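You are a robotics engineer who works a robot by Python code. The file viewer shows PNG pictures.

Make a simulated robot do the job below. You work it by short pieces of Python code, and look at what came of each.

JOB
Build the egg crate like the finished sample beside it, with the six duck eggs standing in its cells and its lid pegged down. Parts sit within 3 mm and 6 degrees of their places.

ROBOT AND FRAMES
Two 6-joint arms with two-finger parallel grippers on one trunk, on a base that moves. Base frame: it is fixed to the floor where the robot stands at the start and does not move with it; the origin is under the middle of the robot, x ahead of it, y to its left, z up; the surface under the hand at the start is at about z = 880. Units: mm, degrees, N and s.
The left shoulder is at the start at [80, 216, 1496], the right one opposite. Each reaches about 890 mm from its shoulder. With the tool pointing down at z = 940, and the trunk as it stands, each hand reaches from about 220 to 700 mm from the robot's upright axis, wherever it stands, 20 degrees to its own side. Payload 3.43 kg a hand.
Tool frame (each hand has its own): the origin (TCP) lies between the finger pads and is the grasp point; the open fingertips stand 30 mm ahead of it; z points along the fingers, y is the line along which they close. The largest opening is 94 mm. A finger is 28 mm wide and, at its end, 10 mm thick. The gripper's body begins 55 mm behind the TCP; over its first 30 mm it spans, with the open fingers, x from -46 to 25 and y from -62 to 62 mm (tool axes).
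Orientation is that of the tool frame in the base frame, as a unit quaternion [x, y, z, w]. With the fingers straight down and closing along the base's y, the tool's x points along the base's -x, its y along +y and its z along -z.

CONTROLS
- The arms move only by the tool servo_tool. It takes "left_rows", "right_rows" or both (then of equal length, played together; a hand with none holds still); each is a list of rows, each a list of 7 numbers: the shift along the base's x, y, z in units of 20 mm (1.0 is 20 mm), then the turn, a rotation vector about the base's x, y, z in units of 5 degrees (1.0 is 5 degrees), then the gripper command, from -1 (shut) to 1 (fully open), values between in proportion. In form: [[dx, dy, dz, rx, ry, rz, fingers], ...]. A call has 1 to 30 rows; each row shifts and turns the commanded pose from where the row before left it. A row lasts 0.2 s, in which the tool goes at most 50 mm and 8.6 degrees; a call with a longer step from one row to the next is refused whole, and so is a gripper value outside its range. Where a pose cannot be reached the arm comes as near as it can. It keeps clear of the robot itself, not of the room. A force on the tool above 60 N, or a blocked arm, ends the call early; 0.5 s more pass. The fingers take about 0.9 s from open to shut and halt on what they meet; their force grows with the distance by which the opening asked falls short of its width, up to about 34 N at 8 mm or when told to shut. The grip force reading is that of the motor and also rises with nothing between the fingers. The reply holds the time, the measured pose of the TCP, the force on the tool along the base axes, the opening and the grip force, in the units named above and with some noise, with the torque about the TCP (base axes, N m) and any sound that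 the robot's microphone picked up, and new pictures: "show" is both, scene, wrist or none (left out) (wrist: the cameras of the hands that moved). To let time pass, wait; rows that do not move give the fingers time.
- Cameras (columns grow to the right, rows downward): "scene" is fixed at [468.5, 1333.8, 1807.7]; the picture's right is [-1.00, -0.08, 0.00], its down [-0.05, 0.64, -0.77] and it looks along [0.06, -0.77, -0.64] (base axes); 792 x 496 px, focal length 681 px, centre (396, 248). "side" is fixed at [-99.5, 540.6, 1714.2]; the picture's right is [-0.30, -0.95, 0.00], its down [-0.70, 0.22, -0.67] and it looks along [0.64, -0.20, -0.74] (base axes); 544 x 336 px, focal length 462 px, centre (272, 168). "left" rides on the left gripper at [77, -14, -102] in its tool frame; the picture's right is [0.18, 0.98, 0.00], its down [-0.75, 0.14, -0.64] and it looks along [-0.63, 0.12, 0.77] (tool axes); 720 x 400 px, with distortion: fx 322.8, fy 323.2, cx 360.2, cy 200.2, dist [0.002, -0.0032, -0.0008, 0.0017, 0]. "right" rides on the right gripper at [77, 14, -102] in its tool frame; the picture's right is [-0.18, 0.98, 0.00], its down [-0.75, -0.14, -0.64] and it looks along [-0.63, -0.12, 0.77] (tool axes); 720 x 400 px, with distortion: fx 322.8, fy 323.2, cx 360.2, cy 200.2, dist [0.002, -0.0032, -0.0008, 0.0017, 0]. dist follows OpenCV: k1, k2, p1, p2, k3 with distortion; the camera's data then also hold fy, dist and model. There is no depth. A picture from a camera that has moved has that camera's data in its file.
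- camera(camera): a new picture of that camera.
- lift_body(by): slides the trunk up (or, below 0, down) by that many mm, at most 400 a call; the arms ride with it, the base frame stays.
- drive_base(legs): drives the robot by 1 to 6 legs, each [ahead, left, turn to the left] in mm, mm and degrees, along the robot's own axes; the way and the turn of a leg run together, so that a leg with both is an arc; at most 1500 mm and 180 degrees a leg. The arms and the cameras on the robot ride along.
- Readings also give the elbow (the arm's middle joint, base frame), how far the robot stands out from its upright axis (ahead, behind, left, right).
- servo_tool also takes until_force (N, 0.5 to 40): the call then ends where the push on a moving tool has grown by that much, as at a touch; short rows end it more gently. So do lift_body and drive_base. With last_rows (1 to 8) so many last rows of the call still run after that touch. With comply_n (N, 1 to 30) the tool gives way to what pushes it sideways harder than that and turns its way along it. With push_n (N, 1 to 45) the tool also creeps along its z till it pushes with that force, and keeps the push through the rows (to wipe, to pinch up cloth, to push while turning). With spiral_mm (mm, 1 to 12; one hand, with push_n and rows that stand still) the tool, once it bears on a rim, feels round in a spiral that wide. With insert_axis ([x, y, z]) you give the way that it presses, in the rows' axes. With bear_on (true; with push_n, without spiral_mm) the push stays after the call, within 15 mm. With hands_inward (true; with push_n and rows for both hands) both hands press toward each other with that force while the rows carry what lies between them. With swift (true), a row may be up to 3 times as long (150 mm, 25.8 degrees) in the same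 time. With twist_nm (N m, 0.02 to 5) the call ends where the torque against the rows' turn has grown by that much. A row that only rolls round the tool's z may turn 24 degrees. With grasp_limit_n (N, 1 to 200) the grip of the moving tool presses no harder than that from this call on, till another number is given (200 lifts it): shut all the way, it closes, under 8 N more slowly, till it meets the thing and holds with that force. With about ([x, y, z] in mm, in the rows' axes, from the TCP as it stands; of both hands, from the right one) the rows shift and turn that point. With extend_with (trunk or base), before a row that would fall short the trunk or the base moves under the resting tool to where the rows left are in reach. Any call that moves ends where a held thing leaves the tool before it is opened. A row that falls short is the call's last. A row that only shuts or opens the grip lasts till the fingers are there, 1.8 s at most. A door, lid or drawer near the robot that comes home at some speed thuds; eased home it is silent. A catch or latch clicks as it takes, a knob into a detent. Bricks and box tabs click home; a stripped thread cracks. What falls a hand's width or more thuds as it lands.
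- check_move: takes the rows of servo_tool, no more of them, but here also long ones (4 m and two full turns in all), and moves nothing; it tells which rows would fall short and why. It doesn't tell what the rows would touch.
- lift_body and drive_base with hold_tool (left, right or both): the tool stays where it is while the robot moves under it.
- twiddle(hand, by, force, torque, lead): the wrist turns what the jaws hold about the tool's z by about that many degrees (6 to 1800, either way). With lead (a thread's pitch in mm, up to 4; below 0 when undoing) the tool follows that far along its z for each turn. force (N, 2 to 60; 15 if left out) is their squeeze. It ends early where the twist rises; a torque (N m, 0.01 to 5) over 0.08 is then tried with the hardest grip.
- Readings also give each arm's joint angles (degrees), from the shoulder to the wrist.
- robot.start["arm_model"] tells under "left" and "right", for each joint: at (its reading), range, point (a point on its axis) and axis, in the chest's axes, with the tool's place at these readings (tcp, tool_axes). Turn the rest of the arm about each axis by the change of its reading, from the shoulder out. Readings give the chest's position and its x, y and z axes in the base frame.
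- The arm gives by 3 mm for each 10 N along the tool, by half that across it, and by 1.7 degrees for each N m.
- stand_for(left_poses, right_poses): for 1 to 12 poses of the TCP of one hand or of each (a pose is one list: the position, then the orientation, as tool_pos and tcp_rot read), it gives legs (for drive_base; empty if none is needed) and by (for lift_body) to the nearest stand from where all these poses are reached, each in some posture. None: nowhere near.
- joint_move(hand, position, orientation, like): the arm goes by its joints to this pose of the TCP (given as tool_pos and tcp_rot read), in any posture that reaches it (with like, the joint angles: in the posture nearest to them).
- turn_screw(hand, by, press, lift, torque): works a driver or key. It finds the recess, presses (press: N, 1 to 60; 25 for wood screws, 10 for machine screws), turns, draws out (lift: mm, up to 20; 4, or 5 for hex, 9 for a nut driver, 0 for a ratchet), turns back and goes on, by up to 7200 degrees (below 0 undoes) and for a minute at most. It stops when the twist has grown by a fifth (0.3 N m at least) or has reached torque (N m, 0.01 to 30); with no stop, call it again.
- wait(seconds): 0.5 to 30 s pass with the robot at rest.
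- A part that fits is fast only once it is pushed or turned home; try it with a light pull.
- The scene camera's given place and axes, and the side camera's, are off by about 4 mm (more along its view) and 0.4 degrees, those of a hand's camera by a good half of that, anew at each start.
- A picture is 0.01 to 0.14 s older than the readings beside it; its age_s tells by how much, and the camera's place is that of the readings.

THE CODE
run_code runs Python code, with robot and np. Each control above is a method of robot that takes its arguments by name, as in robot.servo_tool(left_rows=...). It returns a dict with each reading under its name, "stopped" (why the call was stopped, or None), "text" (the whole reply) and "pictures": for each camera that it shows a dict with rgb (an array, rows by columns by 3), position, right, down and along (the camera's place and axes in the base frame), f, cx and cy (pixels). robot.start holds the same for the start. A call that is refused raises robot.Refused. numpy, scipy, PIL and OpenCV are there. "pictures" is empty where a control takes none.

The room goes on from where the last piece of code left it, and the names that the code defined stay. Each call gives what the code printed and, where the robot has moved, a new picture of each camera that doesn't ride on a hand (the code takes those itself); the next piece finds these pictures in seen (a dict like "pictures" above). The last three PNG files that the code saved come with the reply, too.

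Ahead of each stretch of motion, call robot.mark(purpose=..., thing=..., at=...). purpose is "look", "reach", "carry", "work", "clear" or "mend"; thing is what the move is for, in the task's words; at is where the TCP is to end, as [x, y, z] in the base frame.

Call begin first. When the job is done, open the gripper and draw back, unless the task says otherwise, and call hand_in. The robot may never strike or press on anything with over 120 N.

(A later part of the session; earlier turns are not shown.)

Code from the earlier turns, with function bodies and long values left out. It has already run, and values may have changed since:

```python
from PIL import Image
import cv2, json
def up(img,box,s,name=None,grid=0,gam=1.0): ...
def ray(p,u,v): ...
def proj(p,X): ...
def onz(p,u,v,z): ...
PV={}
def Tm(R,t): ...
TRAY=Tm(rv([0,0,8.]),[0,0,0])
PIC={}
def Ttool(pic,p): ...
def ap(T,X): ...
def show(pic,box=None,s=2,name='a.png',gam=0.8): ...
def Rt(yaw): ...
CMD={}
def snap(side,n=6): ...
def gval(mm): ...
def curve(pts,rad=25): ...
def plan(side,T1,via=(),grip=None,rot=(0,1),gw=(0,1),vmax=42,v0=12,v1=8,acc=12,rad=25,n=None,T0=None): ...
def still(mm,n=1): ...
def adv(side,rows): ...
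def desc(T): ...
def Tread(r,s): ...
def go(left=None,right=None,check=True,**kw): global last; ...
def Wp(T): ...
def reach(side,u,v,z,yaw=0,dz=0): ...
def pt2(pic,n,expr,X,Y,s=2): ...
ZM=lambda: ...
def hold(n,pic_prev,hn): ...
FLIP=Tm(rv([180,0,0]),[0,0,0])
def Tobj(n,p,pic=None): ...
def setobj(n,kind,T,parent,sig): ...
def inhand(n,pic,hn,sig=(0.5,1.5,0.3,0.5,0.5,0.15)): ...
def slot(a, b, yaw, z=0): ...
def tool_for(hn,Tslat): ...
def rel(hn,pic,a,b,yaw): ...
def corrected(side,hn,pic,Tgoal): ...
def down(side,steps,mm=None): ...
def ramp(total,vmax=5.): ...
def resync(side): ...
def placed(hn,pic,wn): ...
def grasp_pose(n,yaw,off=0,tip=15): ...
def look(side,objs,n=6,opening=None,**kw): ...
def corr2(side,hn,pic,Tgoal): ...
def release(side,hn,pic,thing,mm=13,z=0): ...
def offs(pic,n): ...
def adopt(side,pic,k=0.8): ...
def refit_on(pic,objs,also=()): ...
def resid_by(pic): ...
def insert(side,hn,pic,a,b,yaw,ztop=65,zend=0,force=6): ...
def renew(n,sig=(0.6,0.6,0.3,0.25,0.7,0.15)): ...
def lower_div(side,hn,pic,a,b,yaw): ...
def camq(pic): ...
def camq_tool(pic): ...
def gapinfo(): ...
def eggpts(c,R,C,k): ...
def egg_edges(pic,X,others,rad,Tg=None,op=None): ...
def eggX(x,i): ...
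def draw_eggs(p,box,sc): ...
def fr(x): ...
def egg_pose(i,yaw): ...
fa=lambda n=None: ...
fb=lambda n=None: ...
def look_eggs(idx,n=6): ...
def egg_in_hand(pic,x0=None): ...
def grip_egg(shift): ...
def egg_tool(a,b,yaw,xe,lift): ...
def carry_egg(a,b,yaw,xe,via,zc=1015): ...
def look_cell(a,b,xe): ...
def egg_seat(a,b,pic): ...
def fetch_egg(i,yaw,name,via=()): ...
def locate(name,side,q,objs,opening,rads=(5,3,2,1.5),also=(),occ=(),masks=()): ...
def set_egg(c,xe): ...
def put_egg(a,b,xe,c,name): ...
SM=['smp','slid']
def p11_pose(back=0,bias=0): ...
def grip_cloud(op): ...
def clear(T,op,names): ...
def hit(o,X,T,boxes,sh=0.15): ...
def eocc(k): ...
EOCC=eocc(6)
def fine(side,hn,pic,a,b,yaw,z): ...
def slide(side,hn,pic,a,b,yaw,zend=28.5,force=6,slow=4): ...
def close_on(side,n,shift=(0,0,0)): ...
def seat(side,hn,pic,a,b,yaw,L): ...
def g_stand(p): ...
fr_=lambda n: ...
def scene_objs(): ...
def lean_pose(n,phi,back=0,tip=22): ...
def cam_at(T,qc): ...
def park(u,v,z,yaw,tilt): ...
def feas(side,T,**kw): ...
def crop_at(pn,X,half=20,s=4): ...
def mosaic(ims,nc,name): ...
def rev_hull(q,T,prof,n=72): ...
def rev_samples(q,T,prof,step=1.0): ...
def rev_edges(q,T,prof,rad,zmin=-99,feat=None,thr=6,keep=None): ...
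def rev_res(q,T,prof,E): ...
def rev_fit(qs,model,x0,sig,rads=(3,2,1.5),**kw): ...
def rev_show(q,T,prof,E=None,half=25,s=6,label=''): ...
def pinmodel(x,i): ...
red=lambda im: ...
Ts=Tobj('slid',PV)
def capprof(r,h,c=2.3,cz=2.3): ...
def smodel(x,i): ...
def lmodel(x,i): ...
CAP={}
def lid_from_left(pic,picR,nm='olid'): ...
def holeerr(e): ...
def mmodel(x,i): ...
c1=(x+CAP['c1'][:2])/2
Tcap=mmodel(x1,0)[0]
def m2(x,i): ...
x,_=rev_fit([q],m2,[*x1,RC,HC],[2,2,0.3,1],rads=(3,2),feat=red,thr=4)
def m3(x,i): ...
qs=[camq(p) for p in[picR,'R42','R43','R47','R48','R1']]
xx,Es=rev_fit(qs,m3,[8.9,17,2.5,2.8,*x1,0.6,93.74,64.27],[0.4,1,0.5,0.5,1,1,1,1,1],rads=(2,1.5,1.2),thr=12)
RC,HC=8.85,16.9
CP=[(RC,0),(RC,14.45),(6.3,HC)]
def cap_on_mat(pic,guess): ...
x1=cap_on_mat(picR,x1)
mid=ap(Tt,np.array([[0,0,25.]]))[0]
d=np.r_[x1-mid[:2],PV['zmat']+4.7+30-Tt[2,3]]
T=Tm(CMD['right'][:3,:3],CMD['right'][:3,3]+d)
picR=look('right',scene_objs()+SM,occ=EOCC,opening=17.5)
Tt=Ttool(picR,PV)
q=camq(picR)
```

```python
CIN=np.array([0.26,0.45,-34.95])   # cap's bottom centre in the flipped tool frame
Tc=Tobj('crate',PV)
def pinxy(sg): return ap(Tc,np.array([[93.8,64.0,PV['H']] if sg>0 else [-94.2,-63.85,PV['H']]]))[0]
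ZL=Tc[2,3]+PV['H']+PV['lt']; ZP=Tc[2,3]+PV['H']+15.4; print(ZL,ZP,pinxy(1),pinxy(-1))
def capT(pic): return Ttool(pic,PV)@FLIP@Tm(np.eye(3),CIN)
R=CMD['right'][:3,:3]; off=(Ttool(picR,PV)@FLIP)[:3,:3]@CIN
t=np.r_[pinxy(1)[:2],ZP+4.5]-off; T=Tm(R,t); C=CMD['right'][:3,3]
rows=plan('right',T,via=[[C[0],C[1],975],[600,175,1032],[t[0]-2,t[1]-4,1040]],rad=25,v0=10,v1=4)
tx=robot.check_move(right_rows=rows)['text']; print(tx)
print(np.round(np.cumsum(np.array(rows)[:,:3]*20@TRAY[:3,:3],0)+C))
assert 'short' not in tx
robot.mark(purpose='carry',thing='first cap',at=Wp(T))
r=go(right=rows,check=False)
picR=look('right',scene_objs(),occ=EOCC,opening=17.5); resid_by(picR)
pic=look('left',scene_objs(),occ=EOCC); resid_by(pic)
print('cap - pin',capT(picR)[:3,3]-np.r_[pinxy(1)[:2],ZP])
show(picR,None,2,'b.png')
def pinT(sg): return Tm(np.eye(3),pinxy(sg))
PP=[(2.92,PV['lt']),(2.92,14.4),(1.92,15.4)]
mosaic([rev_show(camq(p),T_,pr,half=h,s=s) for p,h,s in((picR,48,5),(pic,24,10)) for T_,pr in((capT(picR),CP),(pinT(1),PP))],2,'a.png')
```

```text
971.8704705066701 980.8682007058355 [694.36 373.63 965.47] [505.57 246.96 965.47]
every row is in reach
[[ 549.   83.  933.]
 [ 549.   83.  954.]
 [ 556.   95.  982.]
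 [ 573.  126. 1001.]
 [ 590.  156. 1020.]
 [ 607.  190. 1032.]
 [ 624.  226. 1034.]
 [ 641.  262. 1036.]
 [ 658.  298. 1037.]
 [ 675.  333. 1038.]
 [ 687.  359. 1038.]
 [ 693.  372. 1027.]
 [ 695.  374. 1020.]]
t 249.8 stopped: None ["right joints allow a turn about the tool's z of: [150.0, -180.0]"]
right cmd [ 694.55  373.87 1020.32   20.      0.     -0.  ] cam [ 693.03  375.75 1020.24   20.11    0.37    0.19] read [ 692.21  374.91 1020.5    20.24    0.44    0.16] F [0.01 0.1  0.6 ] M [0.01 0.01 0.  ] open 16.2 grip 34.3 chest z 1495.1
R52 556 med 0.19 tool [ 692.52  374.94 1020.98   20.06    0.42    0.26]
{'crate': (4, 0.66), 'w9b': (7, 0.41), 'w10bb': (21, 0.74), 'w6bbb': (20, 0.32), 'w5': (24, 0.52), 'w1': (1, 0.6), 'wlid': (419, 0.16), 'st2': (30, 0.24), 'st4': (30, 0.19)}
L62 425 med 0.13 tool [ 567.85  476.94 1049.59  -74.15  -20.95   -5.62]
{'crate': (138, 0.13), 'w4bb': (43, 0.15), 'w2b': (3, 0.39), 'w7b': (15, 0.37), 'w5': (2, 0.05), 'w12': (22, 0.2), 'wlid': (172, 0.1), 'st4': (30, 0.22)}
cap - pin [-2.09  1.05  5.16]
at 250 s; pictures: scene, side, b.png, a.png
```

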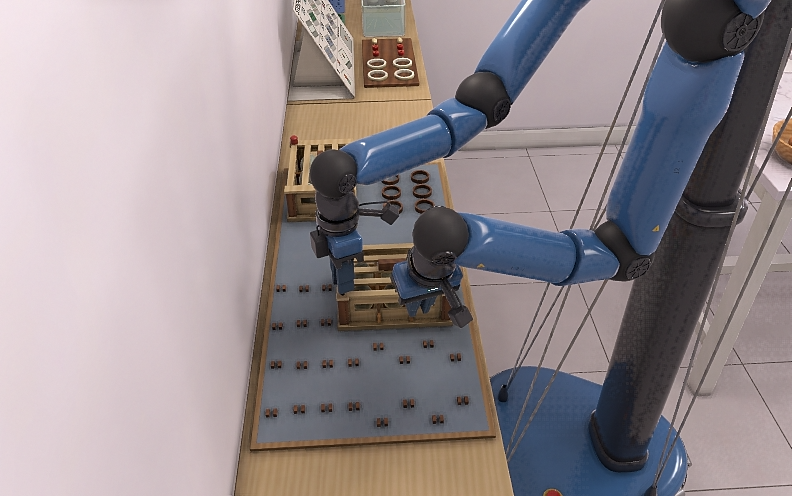

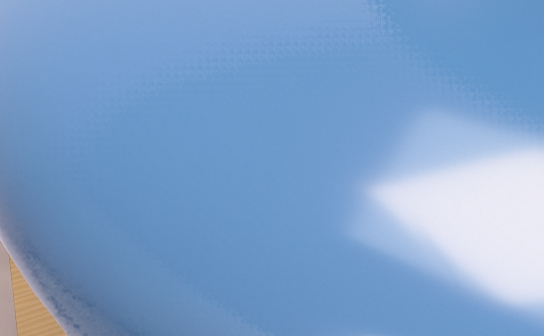

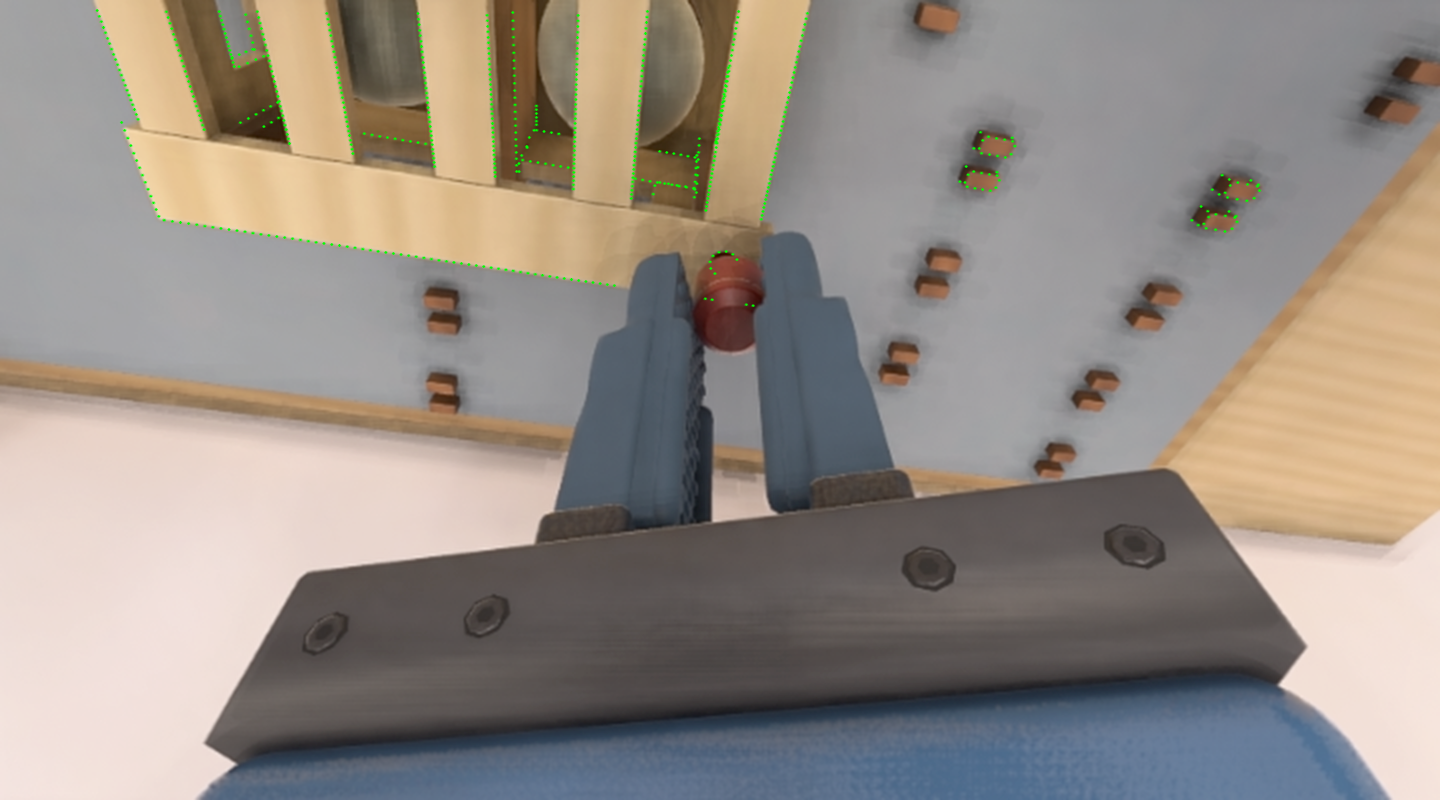

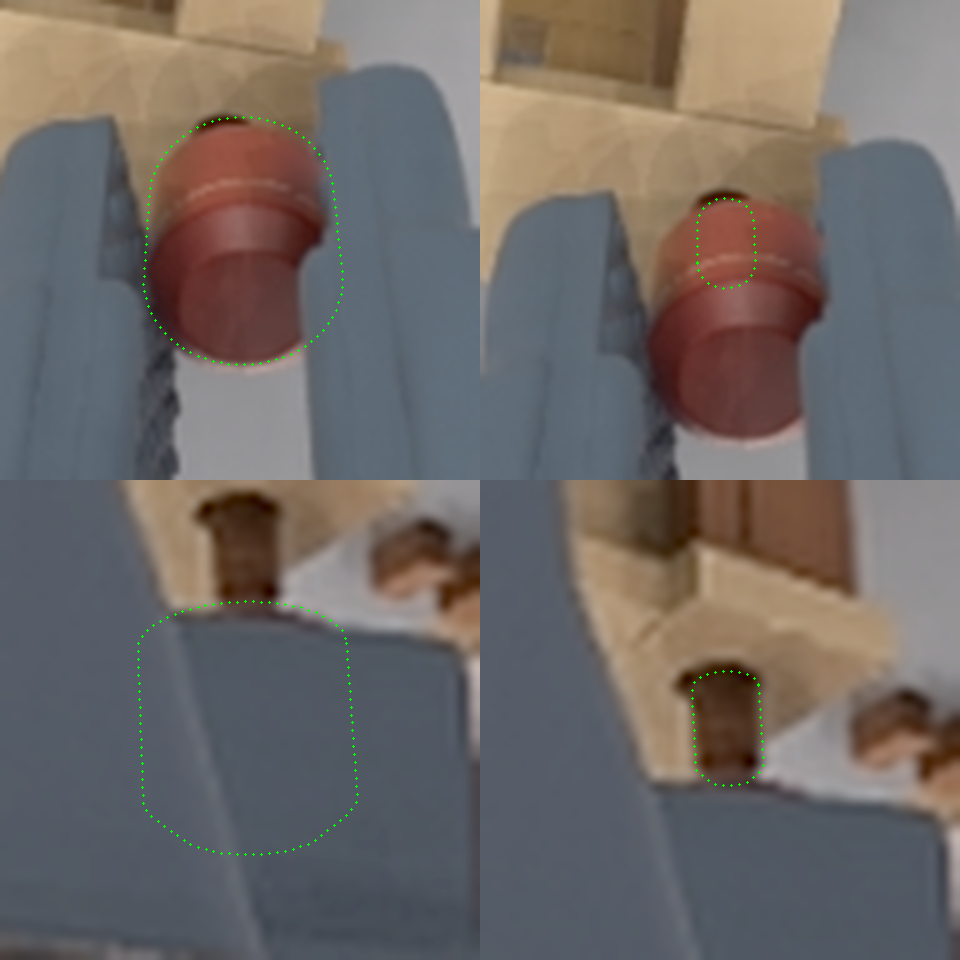

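```python
ims=[up(PIC[p]['q']['rgb'],(335,115,395,185),10,None,10,0.7) for p in('R50','R51','R52')]
Image.fromarray(np.hstack(ims)).resize((1500,583)).save('a.png')
for p in('R50','R51','R52'):
    im=PIC[p]['q']['rgb'].astype(float); f=red(im)[120:182,362:368].mean(1)
    print(p,np.round(f[4:13]),np.round(f[50:60]))
```

```text
R50 [-52. -50. -46. -29.   4.  41.  56.  57.  58.] [ 32.  32.  31.  31.  30.  12. -17. -34. -47. -53.]
R51 [-49. -48. -40. -17.  25.  56.  61.  62.  60.] [ 29.  29.  29.  30.  31.   8. -23. -35. -45. -51.]
R52 [-23. -24.   6.  65.  28.  43.  50.  51.  52.] [ 25.  26.  25.  25.  26.  -2. -31. -42. -49. -54.]
at 250 s; pictures: a.png
```

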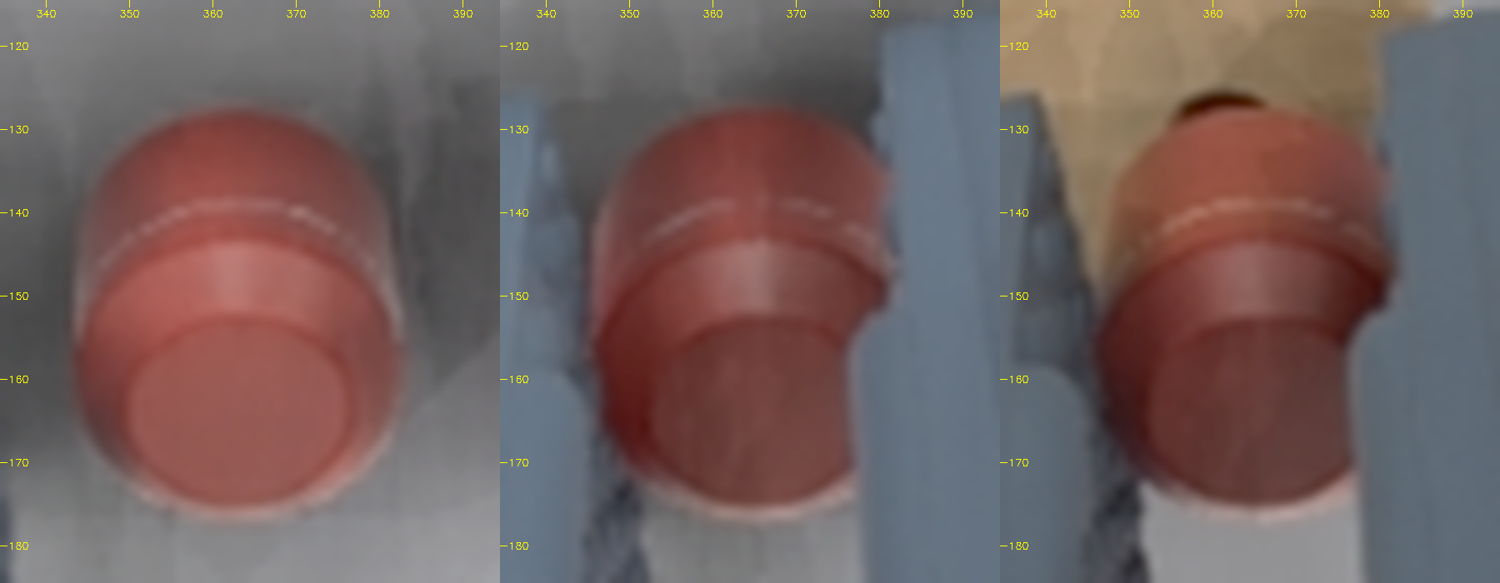

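```python
qt=camq_tool('R51'); qf=cam_at(FLIP,qt)
def ray_(q,u,v):
    return ray(q,u,v)
for z0 in(-35,-34.4,-33.8):
    a=onz(qf,365.3,127.6,z0); b=onz(qf,365.5,177.0,z0+14.5); s=onz(qf,365.3,143.4,z0+14.5); t1=onz(qf,365.5,152.3,z0+17); t2=onz(qf,365.5,175.4,z0+17)
    print(z0,'near',a[:2],'far',b[:2],'shoulder near',s[:2],'top',t1[:2],t2[:2],'| x from rims',(a[0]+b[0])/2,(s[0]+b[0])/2,(t1[0]+t2[0])/2,'r',(s[0]-b[0])/2)
q=camq(pic); im=up(q['rgb'],(425,195,470,225),24,None,5,0.6)
for z0,col in((-35,(0,255,0)),(-33.8,(255,255,0))):
    Tq=Ttool(picR,PV)@FLIP@Tm(np.eye(3),[0.3,0.45,z0]); X,_,_=rev_samples(q,Tq,CP,step=0.7)
    for p in X: cv2.circle(im,(int((p[0]-425+0.5)*24),int((p[1]-195+0.5)*24)),2,col,-1)
Image.fromarray(im).save('a.png')
```

```text
-35 near [ 8.08 -1.15] far [-9.32  1.98] shoulder near [ 8.13 -1.  ] top [ 5.26 -0.55] [-6.67  1.54] | x from rims -0.6202580774858859 -0.5986153728432413 -0.7041917529121307 r 8.72635579834649
-34.4 near [ 8.39 -1.2 ] far [-8.9   1.91] shoulder near [ 8.47 -1.05] top [ 5.63 -0.61] [-6.25  1.47] | x from rims -0.2548861359524679 -0.21527334142751897 -0.31231003437639515 r 8.683489009987667
-33.8 near [ 8.69 -1.25] far [-8.47  1.84] shoulder near [ 8.81 -1.1 ] top [ 5.99 -0.67] [-5.83  1.41] | x from rims 0.11048580558095011 0.16806868998821756 0.07957168415935456 r 8.640622221628846
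at 250 s; pictures: a.png
```

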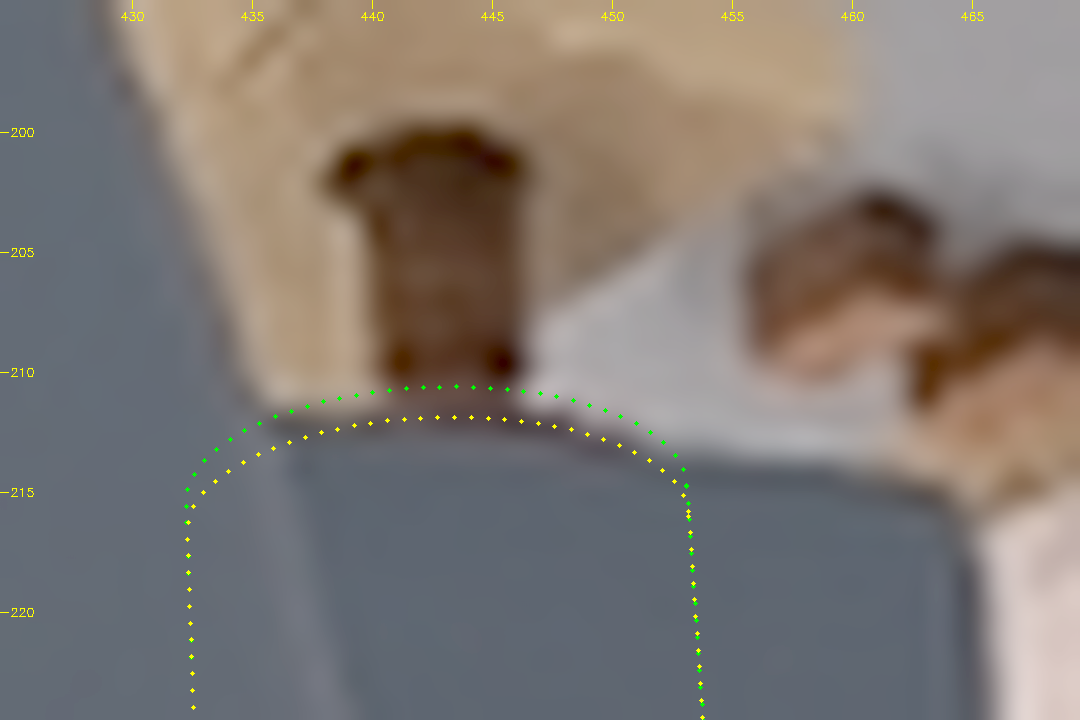

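```python
CIN=np.array([-0.2,0.42,-34.3])
def caperr(picR,sg): return capT(picR)[:3,3]-np.r_[pinxy(sg)[:2],ZP]
def pin_check(picR,sg):
    q=camq(picR); return q
e=caperr(picR,1); print(e)
T=Tm(CMD['right'][:3,:3],CMD['right'][:3,3]-e+[0,0,2.2])
robot.mark(purpose='carry',thing='first cap',at=Wp(Tm(T[:3,:3],T[:3,3]-[0,0,11])))
go(right=plan('right',T,n=2),check=False)
picR=look('right',scene_objs(),occ=EOCC,opening=17.5); resid_by(picR); print(caperr(picR,1))
pic=look('left',scene_objs(),occ=EOCC)
mosaic([rev_show(camq(p),T_,pr,half=h,s=s) for p,h,s in((picR,48,5),(pic,24,10)) for T_,pr in((capT(picR),CP),(pinT(1),PP))],2,'a.png')
```

```text
[-1.67  1.23  5.81]
t 250.7 stopped: None ["right joints allow a turn about the tool's z of: [150.0, -180.0]"]
right cmd [ 696.22  372.64 1016.71   20.      0.     -0.  ] cam [ 695.68  374.65 1018.01   20.1     0.42    0.14] read [ 695.49  372.33 1017.9    20.24    0.44    0.16] F [ 0.37  0.45 -0.7 ] M [ 0.03 -0.03 -0.03] open 16.2 grip 33.7 chest z 1495.1
R53 526 med 0.18 tool [ 694.39  373.15 1017.35   20.06    0.46    0.21]
{'crate': (6, 1.32), 'w9b': (5, 0.32), 'w10bb': (16, 1.0), 'w6bbb': (22, 0.33), 'w5': (23, 0.54), 'wlid': (397, 0.15), 'st2': (29, 0.18), 'st4': (28, 0.19)}
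[ 0.24 -0.54  2.18]
L63 428 med 0.13 tool [ 567.82  476.91 1049.62  -74.14  -20.97   -5.61]
at 251 s; pictures: scene, side, a.png
```

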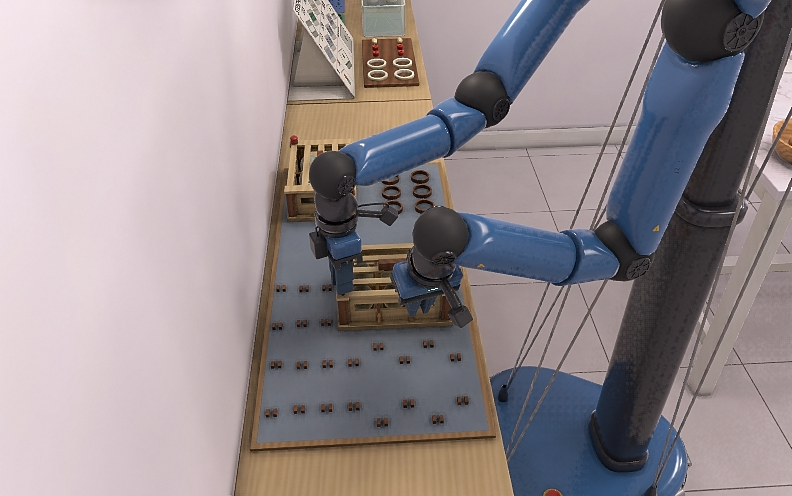

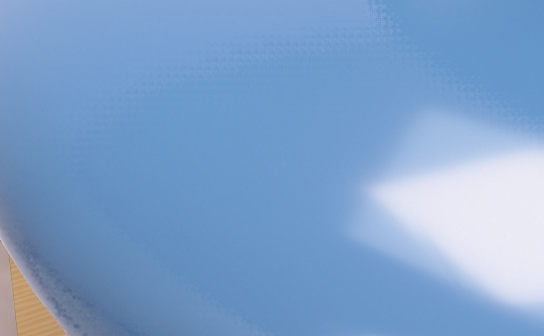

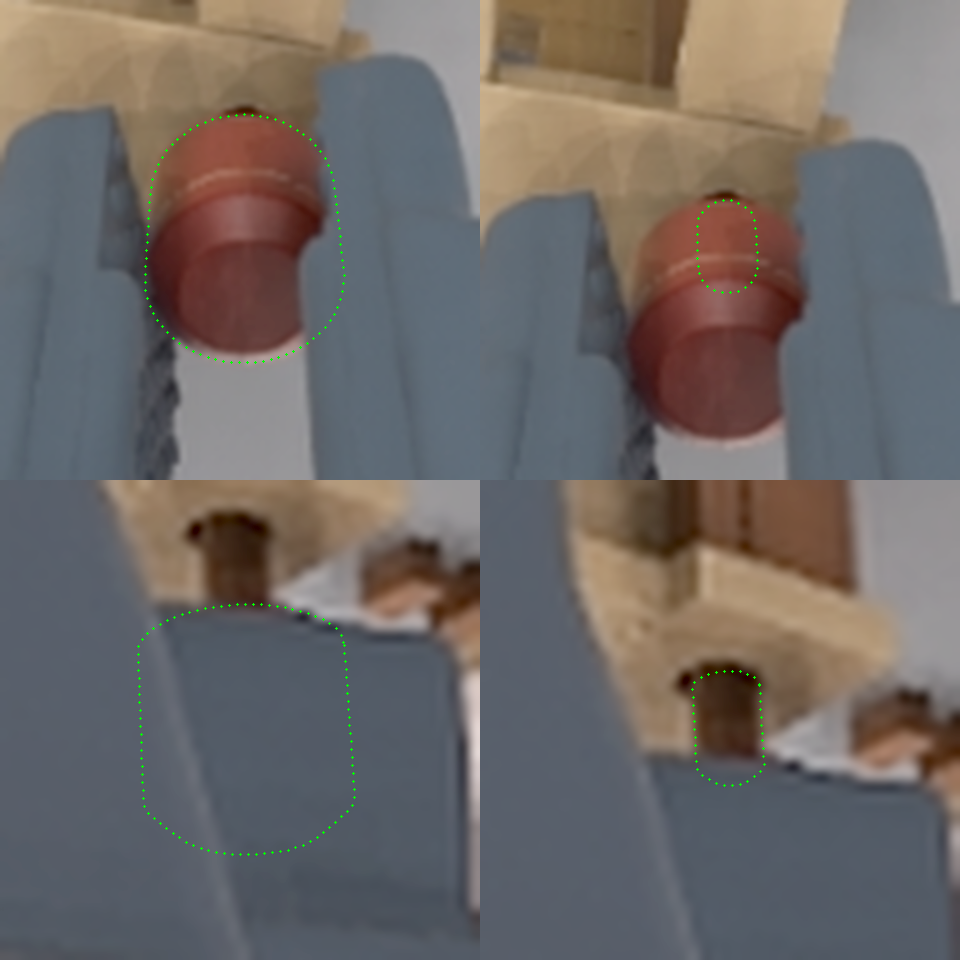

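```python
C=CMD['right']
T=Tm(C[:3,:3],C[:3,3]+[-0.3,0.45,-0.8])
rows=plan('right',T,n=1)+down('right',[1.0,1.0,1.2,1.5,1.5,1.5,1.5,1.2,1.0,1.0])
r=go(right=rows,until_force=8); print(r['text'])
picR=look('right',scene_objs(),occ=EOCC,opening=17.5); print(caperr(picR,1),'seat at',ZL-ZP)
pic=look('left',scene_objs(),occ=EOCC)
mosaic([rev_show(camq(p),T_,pr,half=h,s=s) for p,h,s in((picR,48,5),(pic,24,10)) for T_,pr in((capT(picR),CP),)],2,'a.png')
```

```text
t 253.4 stopped: stopped in row 11 (right hand): the force on the tool changed by as much as was asked; the commanded pose now lies on the row's line, as far along as the tool got ["right joints allow a turn about the tool's z of: [150.0, -180.0]", "stopped in row 11 (right hand): the force on the tool changed by as much as was asked; the commanded pose now lies on the row's line, as far along as the tool got"]
right cmd [ 695.92  373.09 1003.51   20.      0.     -0.  ] cam [ 695.01  374.28 1009.11   20.1     0.45    0.14] read [ 694.48  374.49 1010.5    20.24    0.44    0.16] F [ 0.61 -0.69  0.7 ] M [ 0.02 -0.01 -0.01] open 16.5 grip 33.8 chest z 1495.0
t: 253.4
left_tool_pos: [497.2, 553.4, 1049.8]
left_tcp_rot: [0.537, 0.822, -0.106, 0.156]
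left_contact_force: [0.5, 0.2, 0.3]
left_ft_torque: [0.03, -0.02, 0.01]
left_opening: 11.3
left_grip_force: 0.1
left_joint angles: [14.2, 0.6, 0.0, 115.5, 23.9, -113.9, -78.4]
left_elbow: [191.7, 509.6, 1134.6]
right_tool_pos: [635.6, 467.5, 1010.5]
right_tcp_rot: [-0.244, 0.97, 0.004, -0.001]
right_contact_force: [0.7, -0.6, 0.7]
right_ft_torque: [0.02, -0.01, -0.01]
right_opening: 16.5
right_grip_force: 33.8
right_joint angles: [-35.0, 40.8, 0.0, 50.5, 0.5, -91.2, 15.0]
right_elbow: [404.3, 250.7, 1243.2]
right joints allow a turn about the tool's z of: [150.0, -180.0]
trunk travel left (down, up): [-827.0, 13.0]
robot x, y, heading: [101.4, 267.5, 8.2]
stands out: [611.0, 410.0, 379.0, 365.0]
chest position: [102.4, 269.4, 1495.0]
chest axes: [[0.9899, 0.1415, 0.0], [-0.1415, 0.9899, 0.0], [0.0, 0.0, 1.0]]
stopped in row 11 (right hand): the force on the tool changed by as much as was asked; the commanded pose now lies on the row's line, as far along as the tool got
R54 571 med 0.20 tool [ 694.52  373.47 1010.37   20.07    0.41    0.24]
[ 0.35 -0.25 -4.8 ] seat at -8.997730199165403
L64 424 med 0.13 tool [ 567.82  476.97 1049.58  -74.14  -20.96   -5.62]
at 253 s; pictures: scene, side, a.png
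```

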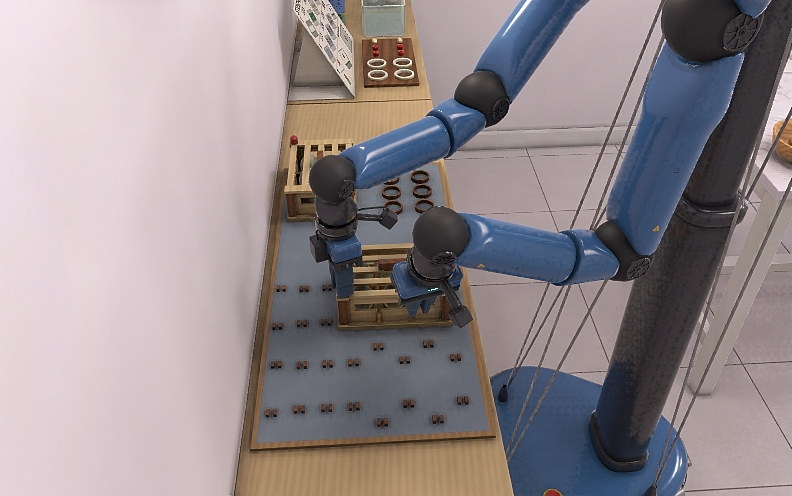

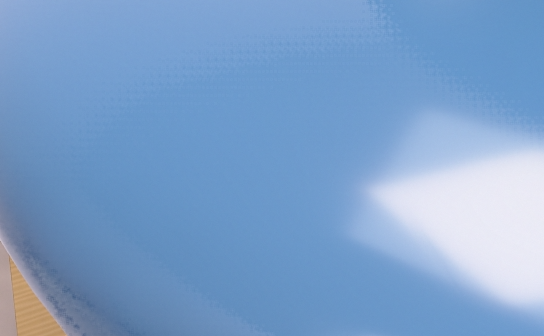

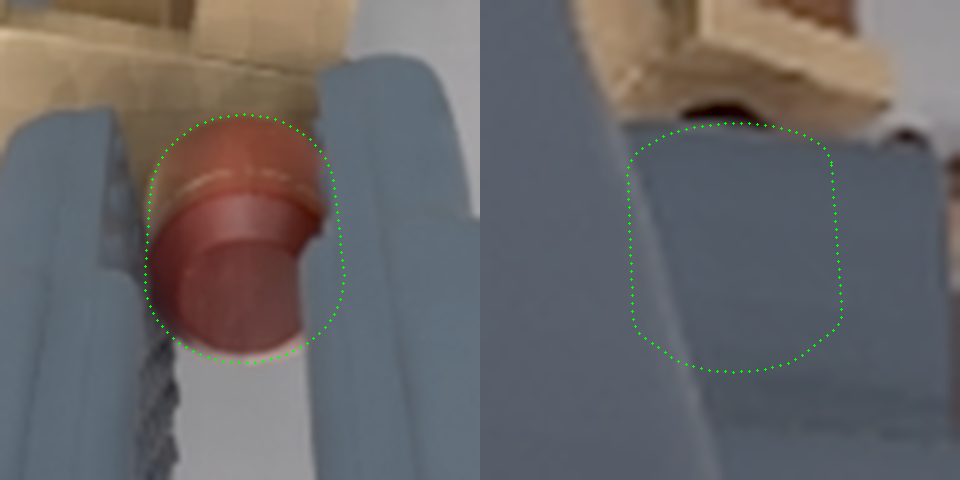

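```python
CMD['right'][2,3]=Ttool(picR,PV)[2,3]-0.6
robot.mark(purpose='work',thing='first cap',at=Wp(Tm(CMD['right'][:3,:3],CMD['right'][:3,3]-[0,0,4.2])))
r=go(right=still(0,4),check=False,push_n=30); print(r['text'])
picR=look('right',scene_objs(),occ=EOCC,opening=17.5); print(caperr(picR,1),'seat at',ZL-ZP)
pic=look('left',scene_objs(),occ=EOCC)
mosaic([rev_show(camq(p),T_,pr,half=h,s=s) for p,h,s in((picR,48,5),(pic,24,10)) for T_,pr in((capT(picR),CP),)],2,'a.png')
```

```text
t 254.7 stopped: None ["right joints allow a turn about the tool's z of: [150.0, -180.0]", 'heard: snap']
right cmd [ 695.92  373.09 1009.77   20.      0.     -0.  ] cam [ 695.12  374.25 1000.46   20.16    0.34   -0.2 ] read [ 695.67  373.62 1001.2    20.24    0.37   -0.19] F [-3.05 -3.01 18.  ] M [-0.25  0.07  0.08] open 16.9 grip 33.6 chest z 1496.2
t: 254.7
left_tool_pos: [495.5, 552.0, 1049.6]
left_tcp_rot: [0.537, 0.823, -0.105, 0.156]
left_contact_force: [0.2, 0.4, 0.7]
left_mean force: [0.27, -0.02, 0.13]
left_ft_torque: [0.0, -0.01, -0.03]
left_opening: 11.3
left_grip_force: 0.1
left_joint angles: [14.2, 0.5, 0.0, 115.4, 23.9, -113.8, -78.4]
left_elbow: [186.8, 508.0, 1132.2]
right_tool_pos: [636.9, 466.8, 1001.2]
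right_tcp_rot: [-0.244, 0.97, 0.003, 0.002]
right_contact_force: [-2.6, -3.4, 18.0]
right_mean force: [-0.13, -2.49, 14.09]
right_ft_torque: [-0.26, 0.03, 0.08]
right_opening: 16.9
right_grip_force: 33.6
right_joint angles: [-35.1, 41.6, 0.0, 47.1, 0.2, -88.4, 15.0]
right_elbow: [407.2, 248.6, 1246.9]
right joints allow a turn about the tool's z of: [150.0, -180.0]
trunk travel left (down, up): [-827.0, 13.0]
robot x, y, heading: [101.3, 267.4, 8.2]
stands out: [610.0, 410.0, 379.0, 365.0]
chest position: [99.2, 266.1, 1496.2]
chest axes: [[0.99, 0.1413, 0.0016], [-0.1413, 0.99, 0.0008], [-0.0015, -0.001, 1.0]]
heard: snap
R55 600 med 0.21 tool [ 695.14  373.65 1001.43   20.14    0.49   -0.15]
[  1.19  -0.01 -13.74] seat at -8.997730199165403
L65 426 med 0.14 tool [ 566.09  475.85 1050.38  -74.25  -20.91   -5.64]
at 255 s; pictures: scene, side, a.png
```

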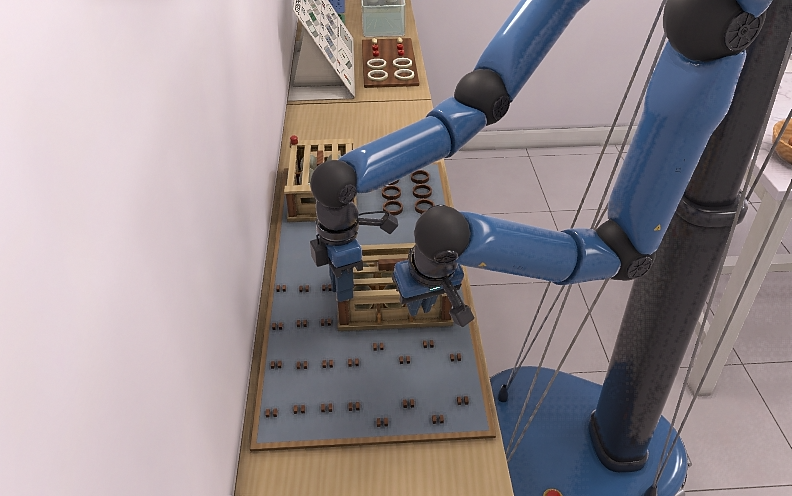

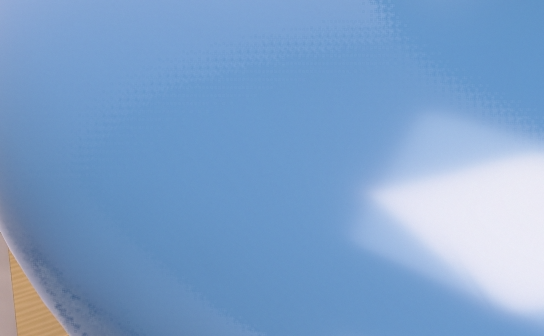

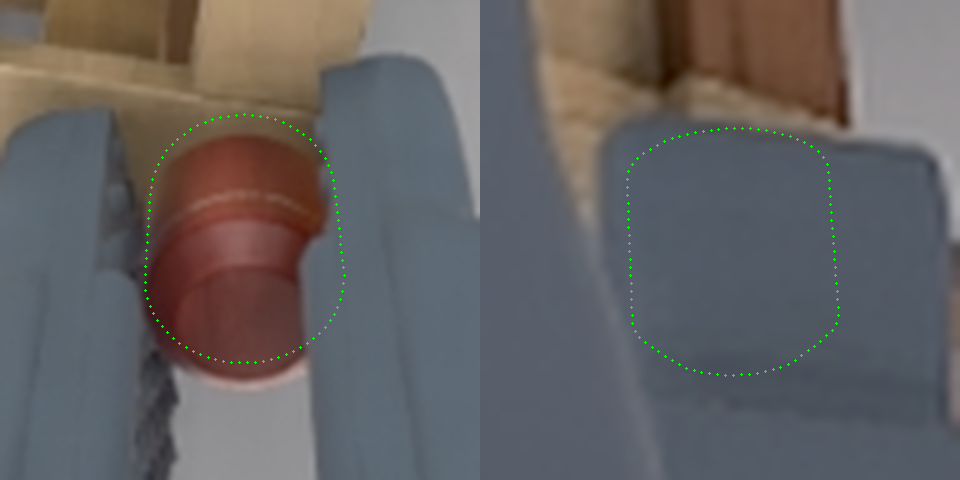

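```python
r2=robot.camera(camera='right'); print(r2['text'][:900])
def seatT(sg,dz=0,dx=0,dy=0): return Tm(np.eye(3),[pinxy(sg)[0]+dx,pinxy(sg)[1]+dy,ZL+dz])
def cap_h(picR,sg,keep=None):
    """height of the cap's rim over the lid, with the cap on the pin's axis"""
    q=camq(picR); c=proj(q,seatT(sg,8)[:3,3])[0]; q['keep']=keep or (lambda p:abs(p[0]-c[0])<9)
    x,_=rev_fit([q],lambda x,i:(seatT(sg,x[0]),CP),[0],[3],rads=(4,2,1.5),thr=10); return x[0],q
dz,q=cap_h(picR,1)
mosaic([rev_show(q,seatT(1,0),CP,half=36,s=9)],1,'a.png')
```

```text
taken
x [-0.21] sd [0.11] [(30, 0.63)]
at 255 s; pictures: a.png
```

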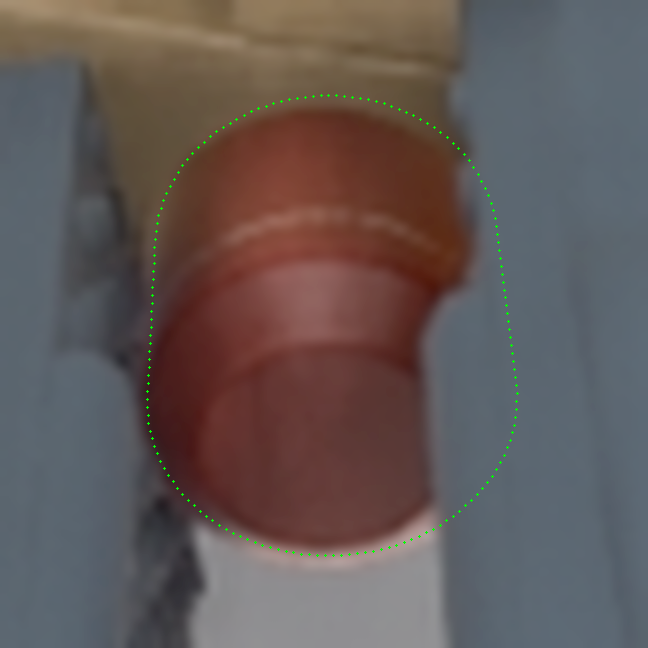

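```python
robot.mark(purpose='work',thing='first cap',at=Wp(Tm(CMD['right'][:3,:3],Ttool(picR,PV)[:3,3]+[0,0,1])))
r=go(right=down('right',[-2.0,-2.0,-1.4])+still(0,2),check=False); print(r['right_mean force'],r['right_tool_pos'])
picR=look('right',scene_objs(),occ=EOCC,opening=17.5)
dz,q=cap_h(picR,1)
mosaic([rev_show(q,seatT(1,0),CP,half=36,s=9)],1,'a.png')
```

```text
t 255.8 stopped: None ["right joints allow a turn about the tool's z of: [150.0, -180.0]"]
right cmd [ 695.92  373.09 1015.17   20.      0.     -0.  ] cam [ 695.15  374.23 1000.51   20.18    0.28   -0.1 ] read [ 695.67  373.62 1001.2    20.24    0.35   -0.08] F [ 0.68 -1.61  7.3 ] M [-0.19 -0.02  0.07] open 16.7 grip 33.9 chest z 1494.3
[-0.05, -1.28, 7.27] [636.9, 466.8, 1001.2]
R56 588 med 0.21 tool [ 695.19  373.72 1000.86   20.18    0.31   -0.03]
x [-0.34] sd [0.1] [(29, 0.47)]
at 256 s; pictures: scene, side, a.png
```

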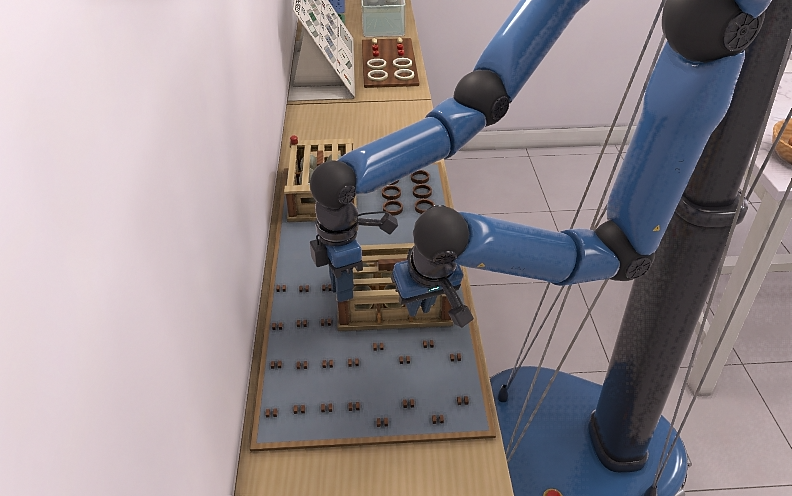

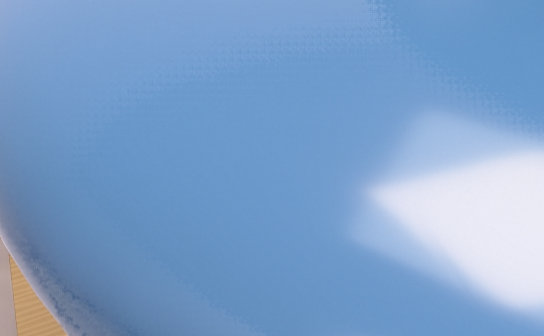

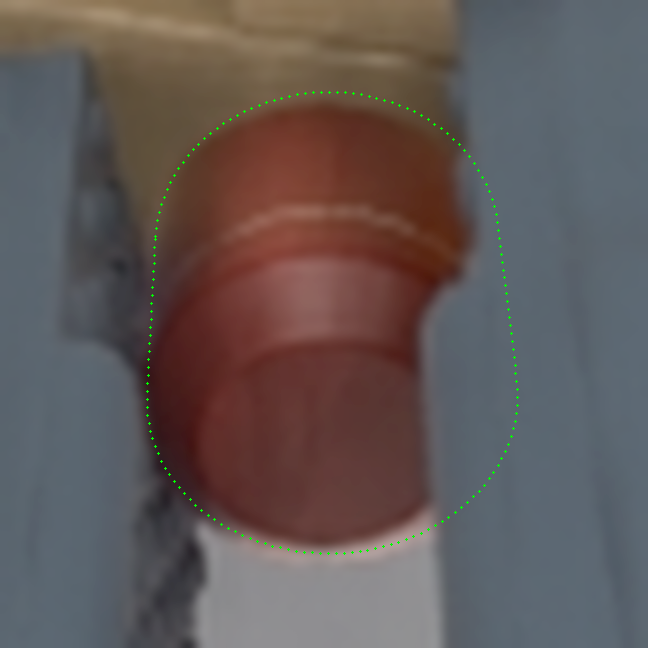

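```python
r=go(right=down('right',[-2.0,-2.0,-1.2])+still(0,2),check=False); print(r['right_mean force'],r['right_tool_pos'])
picR=look('right',scene_objs(),occ=EOCC,opening=17.5)
dz,q=cap_h(picR,1)
mosaic([rev_show(q,seatT(1,0),CP,half=36,s=9)],1,'a.png')
```

```text
t 257.1 stopped: None ["right joints allow a turn about the tool's z of: [150.0, -180.0]"]
right cmd [ 695.92  373.09 1020.37   20.      0.     -0.  ] cam [ 693.91  376.01 1000.68   20.34    0.41    0.16] read [ 694.82  374.75 1000.1    20.35    0.46    0.05] F [ 2.46  0.97 -1.9 ] M [ 0.05 -0.06 -0.04] open 16.7 grip 34.0 chest z 1495.5
[2.0, 0.74, -2.44] [635.9, 467.8, 1000.1]
R57 605 med 0.22 tool [ 694.77  373.8  1001.28   20.24    0.51    0.16]
x [-0.33] sd [0.13] [(36, 0.79)]
at 257 s; pictures: scene, side, a.png
```

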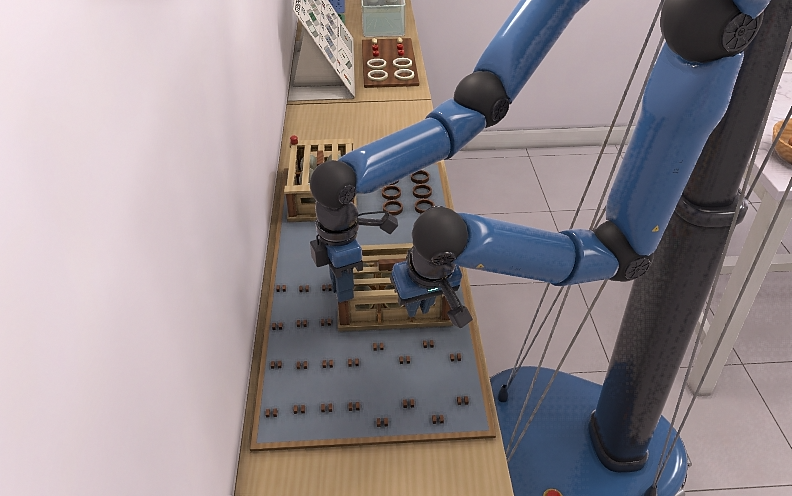

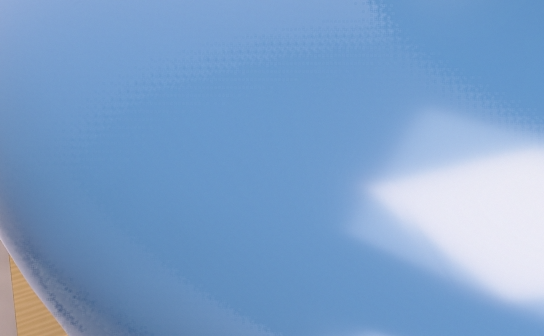

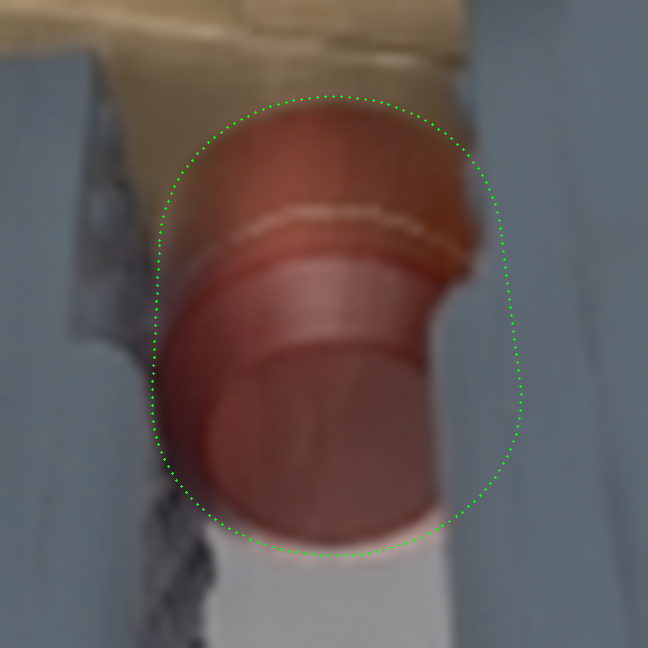

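```python
CMD['right'][:3,3]=Ttool(picR,PV)[:3,3]+[0.3,-0.5,0.6]
C=CMD['right'][:3,3].copy()
robot.mark(purpose='clear',thing='first cap',at=Wp(CMD['right']))
r=go(right=still(32),check=False)
c2=np.array([489.0,84.3])
TG=Tm(Rt(20),[c2[0]+0.7,c2[1]-0.5,PV['zmat']+3.8+30])
rows=plan('right',TG,via=[[C[0],C[1],1042],[545,165,1018],[TG[0,3],TG[1,3],975]],rad=12,v0=10,v1=4)
t=robot.check_move(right_rows=rows)['text']; print(t)
print(np.round(np.cumsum(np.array(rows)[:,:3]*20@TRAY[:3,:3],0)+C))
assert 'short' not in t
robot.mark(purpose='reach',thing='second cap',at=Wp(TG))
r=go(right=rows,check=False)
picR=look('right',scene_objs()+SM,occ=EOCC); resid_by(picR)
pic=look('left',scene_objs(),occ=EOCC,n=10)
show(picR,None,2,'b.png')
q=camq(pic); mosaic([rev_show(q,seatT(1,0),CP,half=26,s=12),up(q['rgb'],(418,185,470,237),12,None,0,0.7)],2,'a.png')
```

```text
t 258.0 stopped: None ["right joints allow a turn about the tool's z of: [150.0, -180.0]"]
right cmd [ 695.07  373.3  1001.88   20.      0.     -0.  ] cam [ 694.49  374.58 1001.92   20.14    0.41    0.06] read [ 693.53  373.51 1002.     20.24    0.46    0.05] F [ 0.82  0.09 -1.2 ] M [-0.01  0.   -0.01] open 32.6 grip 0.0 chest z 1494.8
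every row is in reach
[[ 695.  373. 1013.]
 [ 695.  373. 1035.]
 [ 677.  348. 1039.]
 [ 653.  315. 1035.]
 [ 629.  282. 1031.]
 [ 605.  249. 1028.]
 [ 582.  216. 1024.]
 [ 558.  183. 1020.]
 [ 535.  151. 1010.]
 [ 514.  120.  994.]
 [ 494.   90.  978.]
 [ 490.   84.  949.]
 [ 490.   84.  930.]
 [ 490.   84.  922.]]
t 261.2 stopped: None ["right joints allow a turn about the tool's z of: [180.0, -160.0]"]
right cmd [489.7   83.8  922.47  20.     0.     0.  ] cam [489.5   86.42 920.81  20.21   0.44   0.15] read [487.58  86.48 921.5   20.24   0.44   0.16] F [-0.22 -0.88  0.4 ] M [ 0.    0.01 -0.05] open 32.6 grip 0.1 chest z 1494.7
R58 118 med 0.29 tool [488.25  85.62 921.37  20.2    0.48   0.17]
{'crate': (42, 0.18), 'w3bb': (1, 0.55), 'smp': (36, 0.29), 'sa': (37, 0.41), 'sb': (2, 0.21)}
L66 429 med 0.16 tool [ 568.45  476.34 1049.29  -74.21  -21.05   -5.63]
at 261 s; pictures: scene, side, b.png, a.png
```

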